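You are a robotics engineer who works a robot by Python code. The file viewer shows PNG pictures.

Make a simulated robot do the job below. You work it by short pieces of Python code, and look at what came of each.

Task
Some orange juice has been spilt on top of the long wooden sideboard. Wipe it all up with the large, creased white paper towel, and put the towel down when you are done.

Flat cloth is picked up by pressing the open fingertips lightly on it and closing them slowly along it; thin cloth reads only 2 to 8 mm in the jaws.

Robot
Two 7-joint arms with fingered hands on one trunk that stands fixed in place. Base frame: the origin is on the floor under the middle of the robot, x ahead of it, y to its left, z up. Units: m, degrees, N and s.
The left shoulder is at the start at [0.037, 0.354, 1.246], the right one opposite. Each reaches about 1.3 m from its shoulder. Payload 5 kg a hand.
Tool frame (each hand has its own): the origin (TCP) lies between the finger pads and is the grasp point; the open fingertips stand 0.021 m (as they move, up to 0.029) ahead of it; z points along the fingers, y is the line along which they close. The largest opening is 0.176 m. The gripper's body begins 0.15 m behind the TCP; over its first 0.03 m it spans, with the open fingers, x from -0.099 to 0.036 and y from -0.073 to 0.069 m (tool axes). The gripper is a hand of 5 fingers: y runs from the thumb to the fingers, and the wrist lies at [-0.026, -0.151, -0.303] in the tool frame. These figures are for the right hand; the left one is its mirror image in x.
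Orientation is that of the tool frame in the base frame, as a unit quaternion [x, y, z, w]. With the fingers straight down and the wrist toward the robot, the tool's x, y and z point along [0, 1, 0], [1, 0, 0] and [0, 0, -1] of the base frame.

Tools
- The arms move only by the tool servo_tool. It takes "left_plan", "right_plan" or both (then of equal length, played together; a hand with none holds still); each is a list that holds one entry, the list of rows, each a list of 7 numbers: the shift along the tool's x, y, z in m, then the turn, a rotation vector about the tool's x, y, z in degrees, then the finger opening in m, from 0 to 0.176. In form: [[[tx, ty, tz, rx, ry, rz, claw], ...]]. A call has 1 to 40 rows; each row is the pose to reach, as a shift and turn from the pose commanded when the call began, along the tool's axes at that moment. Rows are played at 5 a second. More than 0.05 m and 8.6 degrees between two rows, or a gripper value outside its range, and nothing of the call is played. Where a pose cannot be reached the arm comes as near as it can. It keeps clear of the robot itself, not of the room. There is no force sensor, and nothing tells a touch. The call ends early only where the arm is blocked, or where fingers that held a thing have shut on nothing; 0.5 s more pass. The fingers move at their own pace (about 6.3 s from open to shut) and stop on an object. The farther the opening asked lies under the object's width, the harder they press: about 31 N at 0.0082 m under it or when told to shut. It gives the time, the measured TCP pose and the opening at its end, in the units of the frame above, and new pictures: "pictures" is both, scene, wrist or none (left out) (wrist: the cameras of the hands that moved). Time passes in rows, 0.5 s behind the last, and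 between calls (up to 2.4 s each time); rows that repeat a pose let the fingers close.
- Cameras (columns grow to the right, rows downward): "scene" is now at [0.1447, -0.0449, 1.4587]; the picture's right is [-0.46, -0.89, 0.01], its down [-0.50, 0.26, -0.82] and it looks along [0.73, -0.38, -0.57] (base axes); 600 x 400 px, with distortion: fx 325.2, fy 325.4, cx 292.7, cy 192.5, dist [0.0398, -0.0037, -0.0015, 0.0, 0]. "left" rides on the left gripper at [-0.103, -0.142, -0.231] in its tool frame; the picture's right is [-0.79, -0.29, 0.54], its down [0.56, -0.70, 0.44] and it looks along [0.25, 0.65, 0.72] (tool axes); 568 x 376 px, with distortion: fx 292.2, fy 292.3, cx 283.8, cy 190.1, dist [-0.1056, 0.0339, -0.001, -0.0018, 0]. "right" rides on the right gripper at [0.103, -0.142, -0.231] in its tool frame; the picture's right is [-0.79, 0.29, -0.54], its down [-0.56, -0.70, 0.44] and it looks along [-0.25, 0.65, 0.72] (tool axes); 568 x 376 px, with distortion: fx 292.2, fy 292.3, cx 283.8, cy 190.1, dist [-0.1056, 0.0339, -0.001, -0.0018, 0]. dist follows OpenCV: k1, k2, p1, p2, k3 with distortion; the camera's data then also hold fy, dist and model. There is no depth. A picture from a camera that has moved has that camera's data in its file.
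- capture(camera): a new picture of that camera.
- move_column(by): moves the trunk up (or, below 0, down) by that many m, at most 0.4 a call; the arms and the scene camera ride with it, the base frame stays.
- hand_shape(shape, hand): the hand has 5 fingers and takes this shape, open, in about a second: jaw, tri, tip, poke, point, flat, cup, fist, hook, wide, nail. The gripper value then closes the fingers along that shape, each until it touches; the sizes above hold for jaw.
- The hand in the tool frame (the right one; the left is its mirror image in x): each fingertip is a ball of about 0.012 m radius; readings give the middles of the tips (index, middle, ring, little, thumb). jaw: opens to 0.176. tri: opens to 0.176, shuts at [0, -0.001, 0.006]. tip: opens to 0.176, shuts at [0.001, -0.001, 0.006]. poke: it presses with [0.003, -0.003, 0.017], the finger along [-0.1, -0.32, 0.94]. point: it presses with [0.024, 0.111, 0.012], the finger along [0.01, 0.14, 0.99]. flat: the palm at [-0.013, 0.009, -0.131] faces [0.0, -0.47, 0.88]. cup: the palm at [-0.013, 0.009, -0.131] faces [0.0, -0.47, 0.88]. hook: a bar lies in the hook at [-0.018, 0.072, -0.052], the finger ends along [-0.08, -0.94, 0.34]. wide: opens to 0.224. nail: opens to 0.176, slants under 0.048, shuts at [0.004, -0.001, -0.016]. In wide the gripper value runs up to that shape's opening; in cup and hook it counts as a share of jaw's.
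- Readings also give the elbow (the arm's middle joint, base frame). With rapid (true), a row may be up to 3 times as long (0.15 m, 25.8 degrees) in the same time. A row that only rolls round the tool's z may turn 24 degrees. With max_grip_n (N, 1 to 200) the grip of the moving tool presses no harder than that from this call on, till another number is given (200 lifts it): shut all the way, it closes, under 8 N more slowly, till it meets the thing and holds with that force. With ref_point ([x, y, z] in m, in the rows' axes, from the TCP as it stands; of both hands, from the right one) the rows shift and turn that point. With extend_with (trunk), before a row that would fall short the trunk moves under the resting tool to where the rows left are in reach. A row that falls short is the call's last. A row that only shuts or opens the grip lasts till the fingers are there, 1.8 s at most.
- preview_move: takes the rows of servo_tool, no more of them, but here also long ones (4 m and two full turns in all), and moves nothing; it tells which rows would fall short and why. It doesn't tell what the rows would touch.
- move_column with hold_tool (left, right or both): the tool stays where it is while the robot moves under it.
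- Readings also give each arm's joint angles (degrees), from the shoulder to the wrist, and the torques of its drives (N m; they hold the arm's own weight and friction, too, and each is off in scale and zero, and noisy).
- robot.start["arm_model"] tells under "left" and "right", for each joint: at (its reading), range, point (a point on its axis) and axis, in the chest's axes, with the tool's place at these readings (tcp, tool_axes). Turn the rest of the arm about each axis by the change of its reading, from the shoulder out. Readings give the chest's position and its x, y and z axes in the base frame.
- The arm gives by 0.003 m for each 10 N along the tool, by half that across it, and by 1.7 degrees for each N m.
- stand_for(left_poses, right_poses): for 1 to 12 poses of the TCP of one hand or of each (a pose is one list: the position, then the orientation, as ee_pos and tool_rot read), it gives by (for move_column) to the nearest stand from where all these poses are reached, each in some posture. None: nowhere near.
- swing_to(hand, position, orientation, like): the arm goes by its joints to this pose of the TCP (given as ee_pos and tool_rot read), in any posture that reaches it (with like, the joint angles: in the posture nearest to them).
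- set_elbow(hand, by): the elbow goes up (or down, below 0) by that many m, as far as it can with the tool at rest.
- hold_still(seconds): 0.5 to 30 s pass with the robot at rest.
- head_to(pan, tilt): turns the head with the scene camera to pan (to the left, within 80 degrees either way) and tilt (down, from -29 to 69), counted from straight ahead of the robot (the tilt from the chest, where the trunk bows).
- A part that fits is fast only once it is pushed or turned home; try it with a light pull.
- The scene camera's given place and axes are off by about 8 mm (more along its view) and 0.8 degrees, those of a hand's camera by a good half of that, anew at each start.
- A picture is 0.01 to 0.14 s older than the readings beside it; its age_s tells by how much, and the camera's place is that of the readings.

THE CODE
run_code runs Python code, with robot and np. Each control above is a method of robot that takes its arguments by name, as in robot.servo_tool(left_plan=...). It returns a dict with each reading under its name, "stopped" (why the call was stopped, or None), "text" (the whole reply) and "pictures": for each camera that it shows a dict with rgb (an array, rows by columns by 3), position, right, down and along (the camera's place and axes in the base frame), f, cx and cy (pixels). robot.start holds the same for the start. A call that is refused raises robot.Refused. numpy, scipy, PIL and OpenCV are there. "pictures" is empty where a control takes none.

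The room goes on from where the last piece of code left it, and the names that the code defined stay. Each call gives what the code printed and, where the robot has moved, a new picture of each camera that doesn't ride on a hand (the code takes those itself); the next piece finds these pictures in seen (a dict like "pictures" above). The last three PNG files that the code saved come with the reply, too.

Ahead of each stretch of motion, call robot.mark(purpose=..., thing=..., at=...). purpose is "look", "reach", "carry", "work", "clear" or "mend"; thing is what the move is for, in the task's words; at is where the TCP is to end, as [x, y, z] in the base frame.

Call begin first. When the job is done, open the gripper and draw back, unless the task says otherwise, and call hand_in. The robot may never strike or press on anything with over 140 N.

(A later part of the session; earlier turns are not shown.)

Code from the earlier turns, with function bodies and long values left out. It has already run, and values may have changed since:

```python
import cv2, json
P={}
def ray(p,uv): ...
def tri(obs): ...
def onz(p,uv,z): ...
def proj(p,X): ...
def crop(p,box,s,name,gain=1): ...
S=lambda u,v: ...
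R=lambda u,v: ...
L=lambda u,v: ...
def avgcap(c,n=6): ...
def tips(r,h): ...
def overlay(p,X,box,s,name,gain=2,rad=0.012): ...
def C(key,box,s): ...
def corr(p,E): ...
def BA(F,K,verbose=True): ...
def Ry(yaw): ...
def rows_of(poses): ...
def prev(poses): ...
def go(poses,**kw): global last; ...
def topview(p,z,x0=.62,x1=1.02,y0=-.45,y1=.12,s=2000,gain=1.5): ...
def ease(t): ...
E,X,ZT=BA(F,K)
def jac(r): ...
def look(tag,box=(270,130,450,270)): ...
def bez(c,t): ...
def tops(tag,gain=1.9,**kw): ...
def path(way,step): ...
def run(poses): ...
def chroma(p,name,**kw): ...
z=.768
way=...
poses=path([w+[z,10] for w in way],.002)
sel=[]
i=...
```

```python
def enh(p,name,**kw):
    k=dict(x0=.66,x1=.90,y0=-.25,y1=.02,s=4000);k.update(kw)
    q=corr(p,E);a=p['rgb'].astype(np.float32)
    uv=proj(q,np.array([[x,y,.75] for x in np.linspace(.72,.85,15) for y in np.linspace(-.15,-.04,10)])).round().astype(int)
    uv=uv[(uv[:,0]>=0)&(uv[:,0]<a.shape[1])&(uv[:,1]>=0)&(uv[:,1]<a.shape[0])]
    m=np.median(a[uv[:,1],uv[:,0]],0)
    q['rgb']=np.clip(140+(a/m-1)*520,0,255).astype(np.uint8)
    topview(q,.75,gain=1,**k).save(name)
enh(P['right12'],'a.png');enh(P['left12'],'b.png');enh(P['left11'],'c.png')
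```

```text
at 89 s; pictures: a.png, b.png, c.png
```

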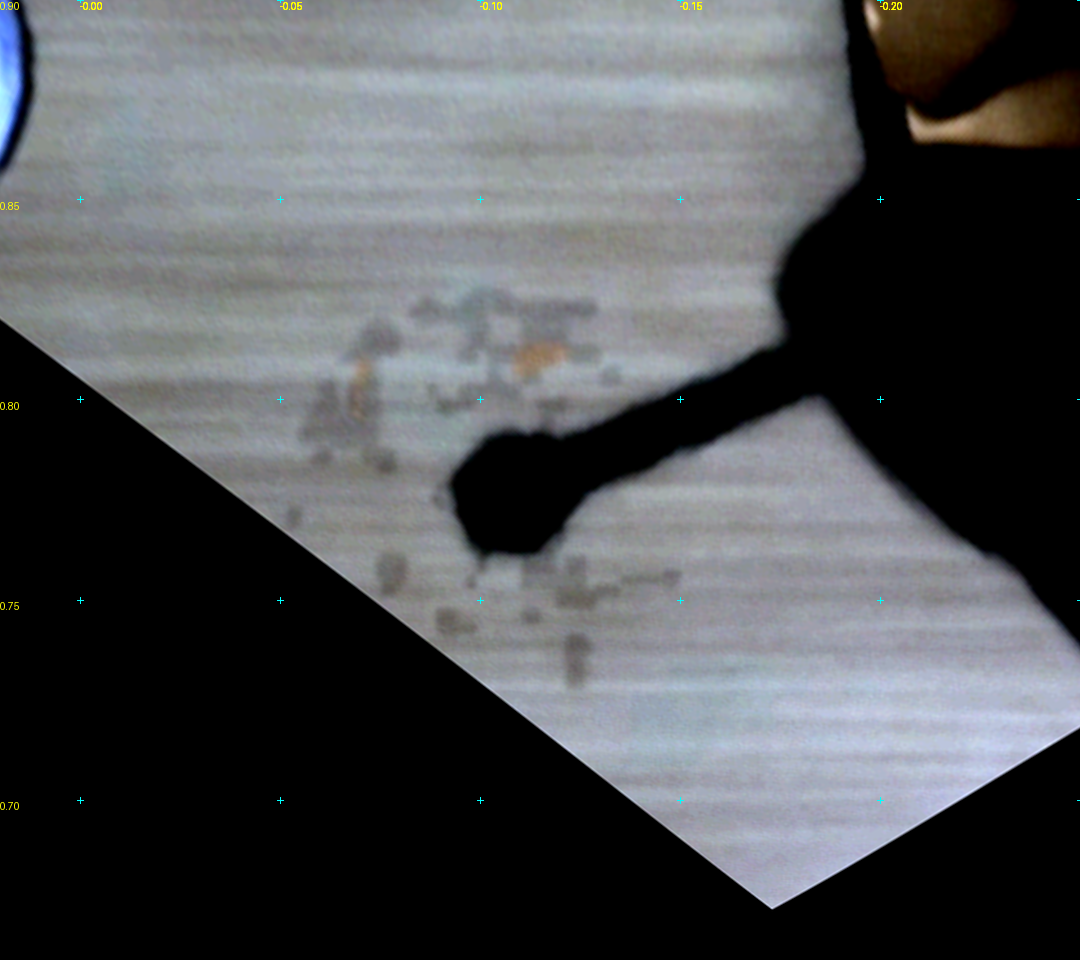

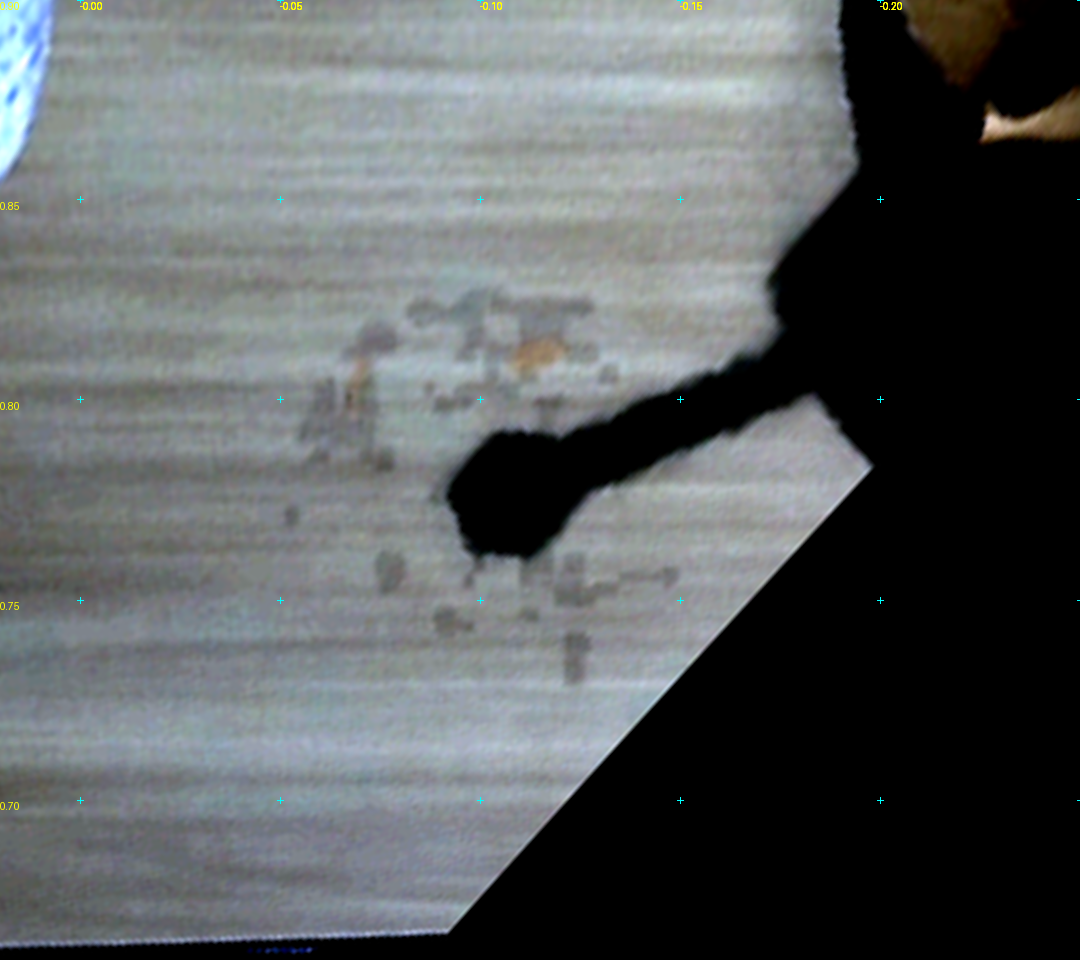

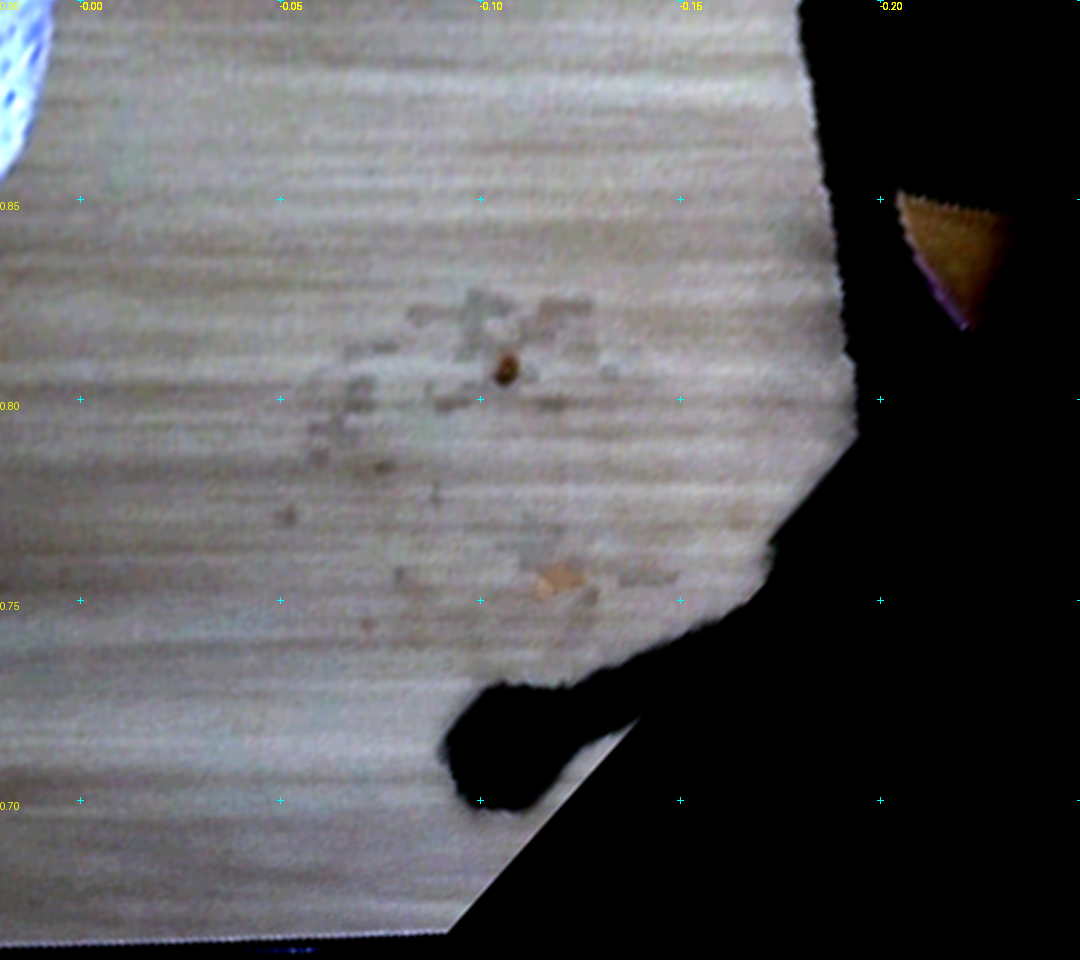

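```python
robot.mark(purpose='work',thing='spilt orange juice',at=[0.87,-0.30,0.769])
zf=.766
way=[[.865,-.275,.768],[.822,-.18,.767],[.812,-.13,zf],[.81,-.10,zf],[.803,-.068,zf],[.78,-.059,zf],[.748,-.075,zf],[.735,-.11,zf],[.746,-.133,zf],[.768,-.115,zf],[.779,-.078,zf],[.794,-.067,zf],[.801,-.09,zf],[.803,-.13,zf],[.818,-.19,.767],[.87,-.30,.769]]
poses=path([w+[10] for w in way],.002)
sel=[];i=0
while i<len(poses)-1:
    y=poses[i][0][1];i=min(len(poses)-1,i+(9 if y<-.19 else 5 if y<-.15 else 3));sel.append(poses[i])
print(len(sel))
r13=run(sel)
look('13',(240,130,420,270))
enh(P['right13'],'a.png');enh(P['left13'],'c.png')
crop(P['right13'],(0,0,568,376),2,'b.png',1.6)
```

```text
83
stopped None t 95.4
pos [0.7726, -0.0599, 0.7724] err mm [3.1 1.2 6.4] rot err [-0.97 -0.08  0.02]
gap 0.0072 [[0.0108, 0.0191, 0.0069], [-0.0183, 0.0116, 0.0047], [-0.048, 0.0112, 0.0001], [-0.0755, 0.016, -0.0211], [0.0008, -0.0034, 0.0014]]
q [46.4, 17.5, -51.1, 105.4, 17.8, -89.1, 45.1] tau [46.99, -3.67, 22.91, 21.03, -1.37, 2.16, -0.28] elbow [0.3819, -0.4759, 0.9051]
stopped None t 101.5
pos [0.789, -0.0703, 0.7717] err mm [-0.8 -1.6  5.7] rot err [-0.4  -0.12 -0.14]
gap 0.0067 [[0.0097, 0.0183, 0.0072], [-0.019, 0.0109, 0.0043], [-0.048, 0.0112, 0.0001], [-0.0749, 0.0149, -0.0206], [0.0023, -0.0041, 0.0014]]
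q [47.6, 17.6, -50.5, 102.8, 19.5, -88.0, 43.7] tau [51.45, -4.48, 24.17, 19.39, -2.55, 4.11, -0.14] elbow [0.3902, -0.4753, 0.9124]
stopped None t 107.3
pos [0.8697, -0.3005, 0.7722] err mm [-0.3 -0.5  3.2] rot err [-0.18  0.15 -0.46]
gap 0.0066 [[0.0104, 0.0184, 0.0074], [-0.019, 0.0109, 0.0043], [-0.048, 0.0112, 0.0001], [-0.0749, 0.0149, -0.0206], [0.0023, -0.0041, 0.0014]]
q [47.0, 33.9, -40.4, 96.9, 34.9, -75.6, 28.4] tau [57.91, 11.09, 31.08, 21.83, -2.34, 4.24, -0.48] elbow [0.351, -0.6132, 0.9515]
at 107 s; pictures: scene, a.png, c.png, b.png
```

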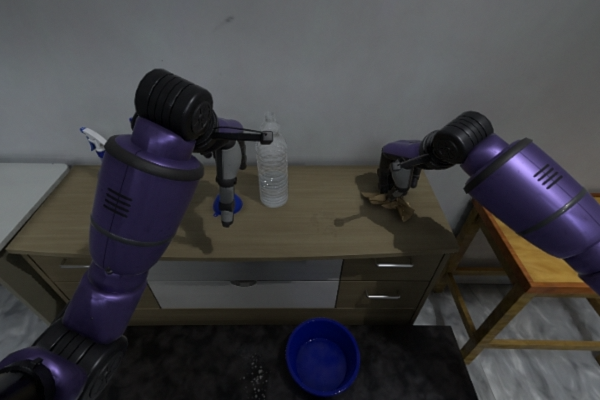

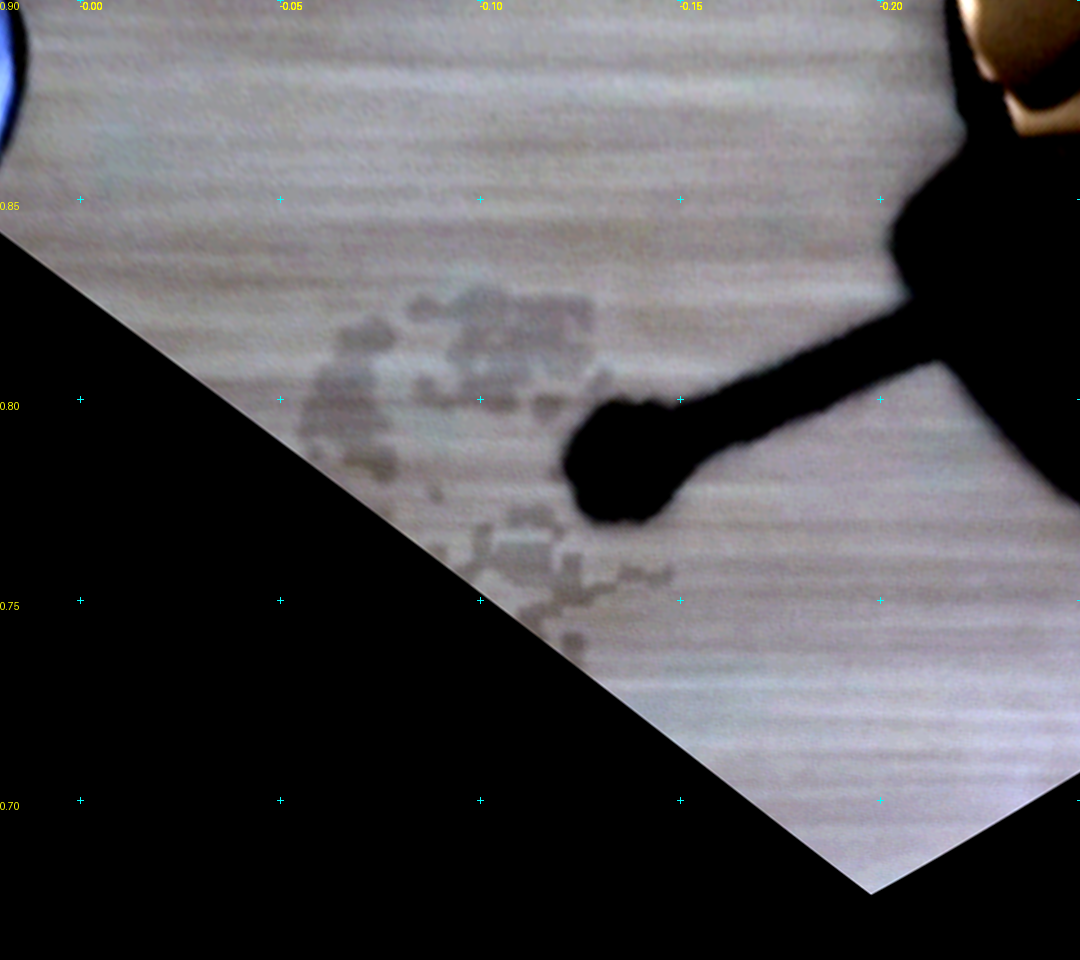

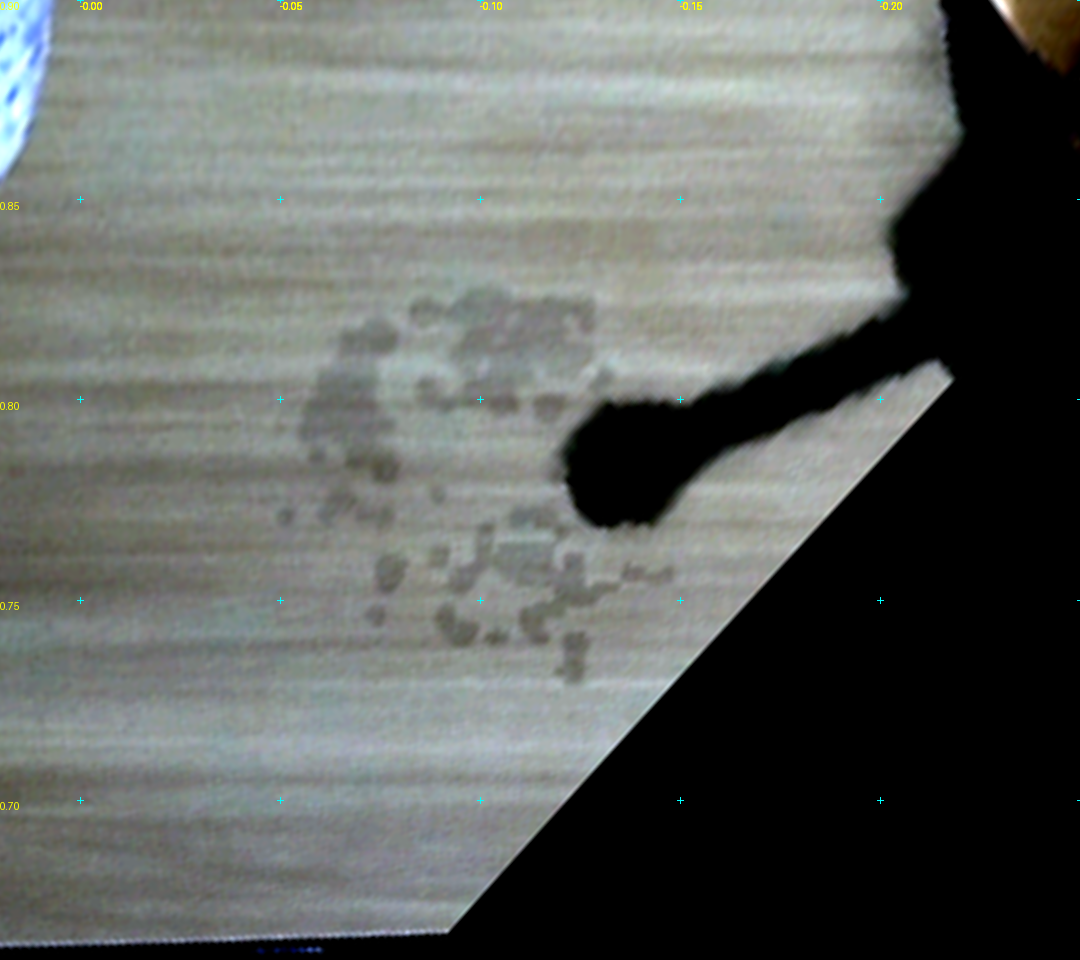

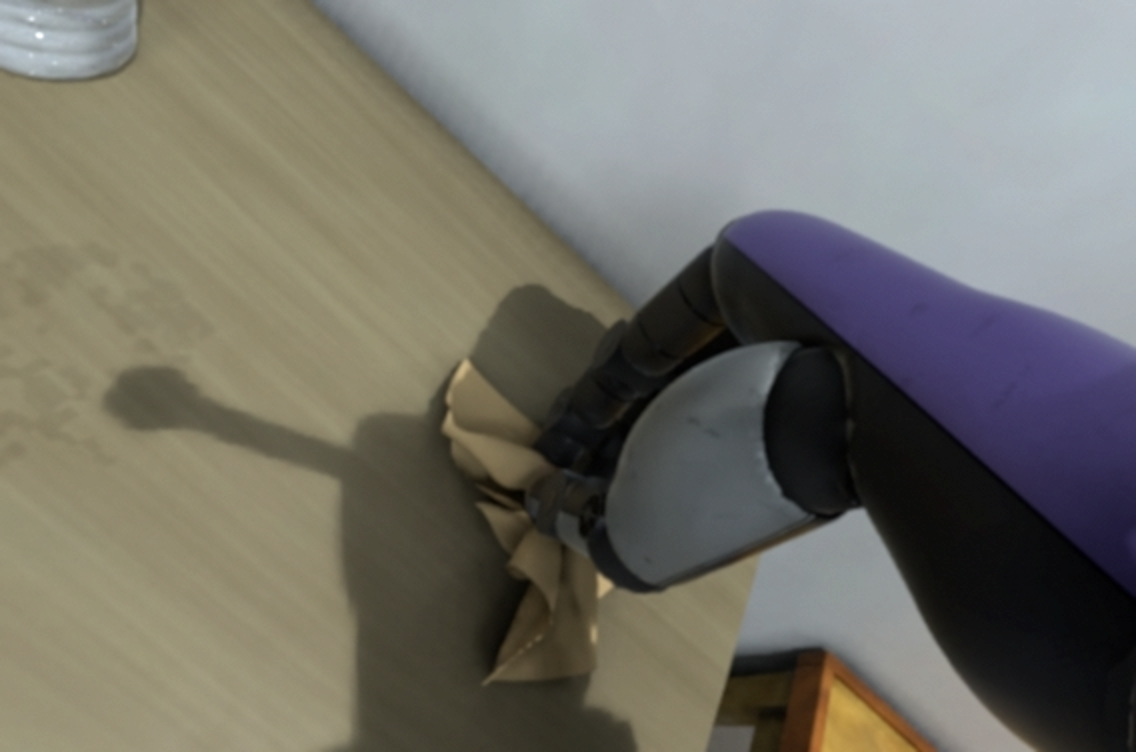

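```python
robot.mark(purpose='clear',thing='large, creased white paper towel',at=[0.80,-0.36,0.93])
poses=[([.87,-.30,zz],Ry(10),.07) for zz in [.772,.774,.775,.776,.777,.778,.780,.782,.785,.789]]
ctrl=[[.87,-.30,.789],[.87,-.30,.89],[.80,-.36,.93]];N=13
poses+=[(bez(ctrl,.65*ease(i/N)+.35*i/N),Ry(10),.07+.06*i/N) for i in range(1,N+1)]
r14=go(poses)
look('14',(240,130,480,280))
crop(P['scene14'],(190,100,490,290),4,'b.png',1.6)
chroma(P['right14'],'c.png',y0=-.42)
```

```text
stopped None t 112.3
pos [0.7997, -0.3608, 0.9309] err mm [-0.3 -0.8  0.9] rot err [-0.47 -0.2   0.02]
gap 0.1285 [[0.0111, 0.0771, 0.0071], [-0.0202, 0.0771, 0.0068], [-0.0472, 0.0778, 0.0005], [-0.0736, 0.0793, -0.0221], [0.0, -0.0784, 0.0051]]
q [51.2, 42.9, -32.8, 111.6, 45.6, -89.6, 30.3] tau [56.58, 14.09, 33.2, 16.4, -2.31, 4.79, -0.16] elbow [0.3361, -0.6809, 1.0129]
at 112 s; pictures: scene, a.png, b.png, c.png
```

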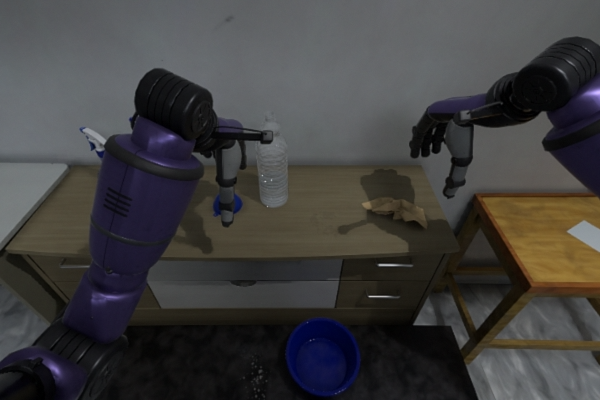

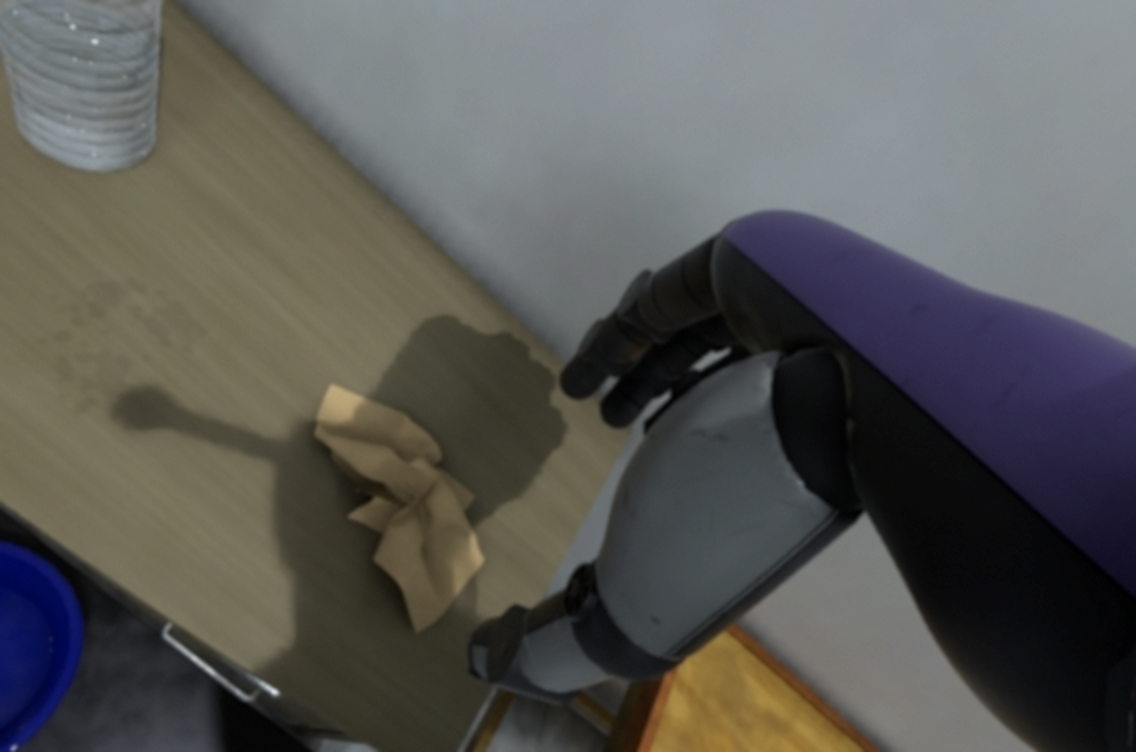

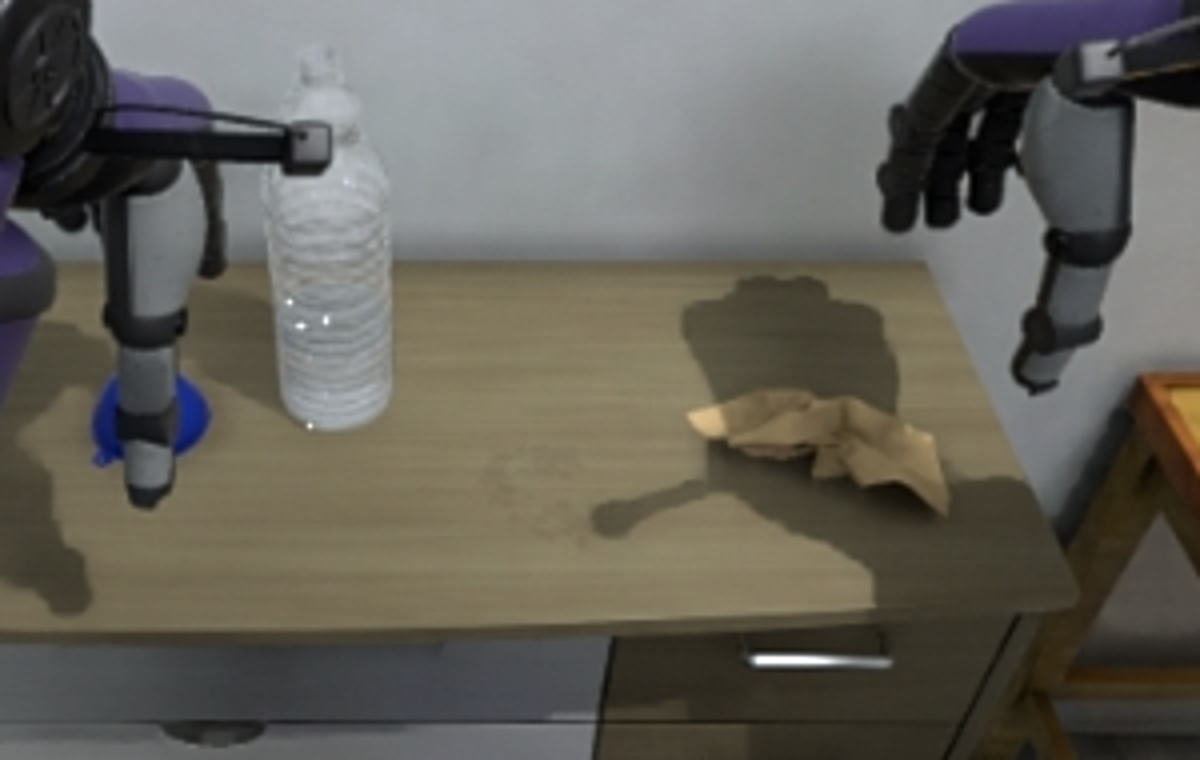

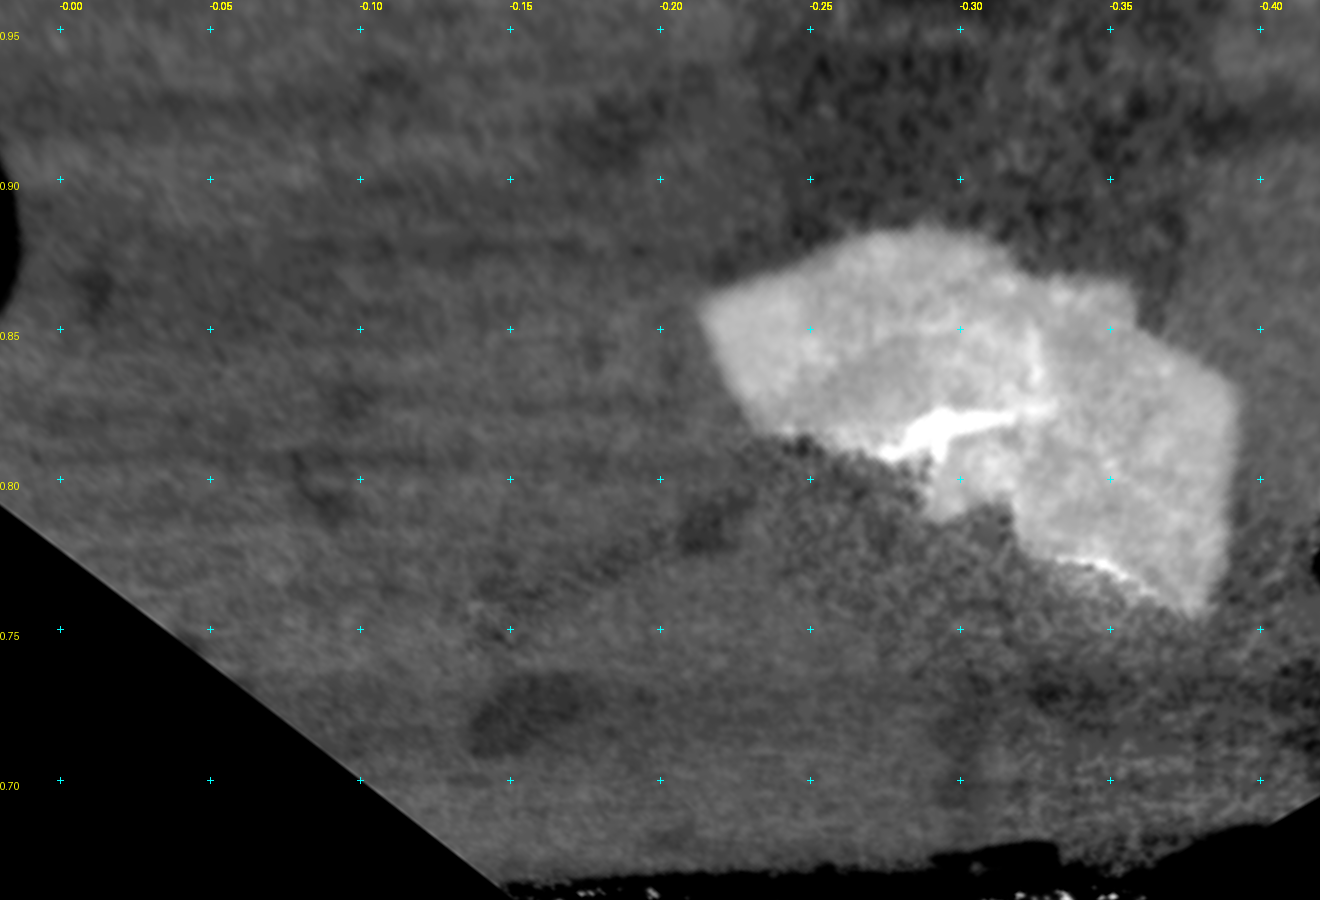

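Request:
hand_in()

```text
Handed in.
```

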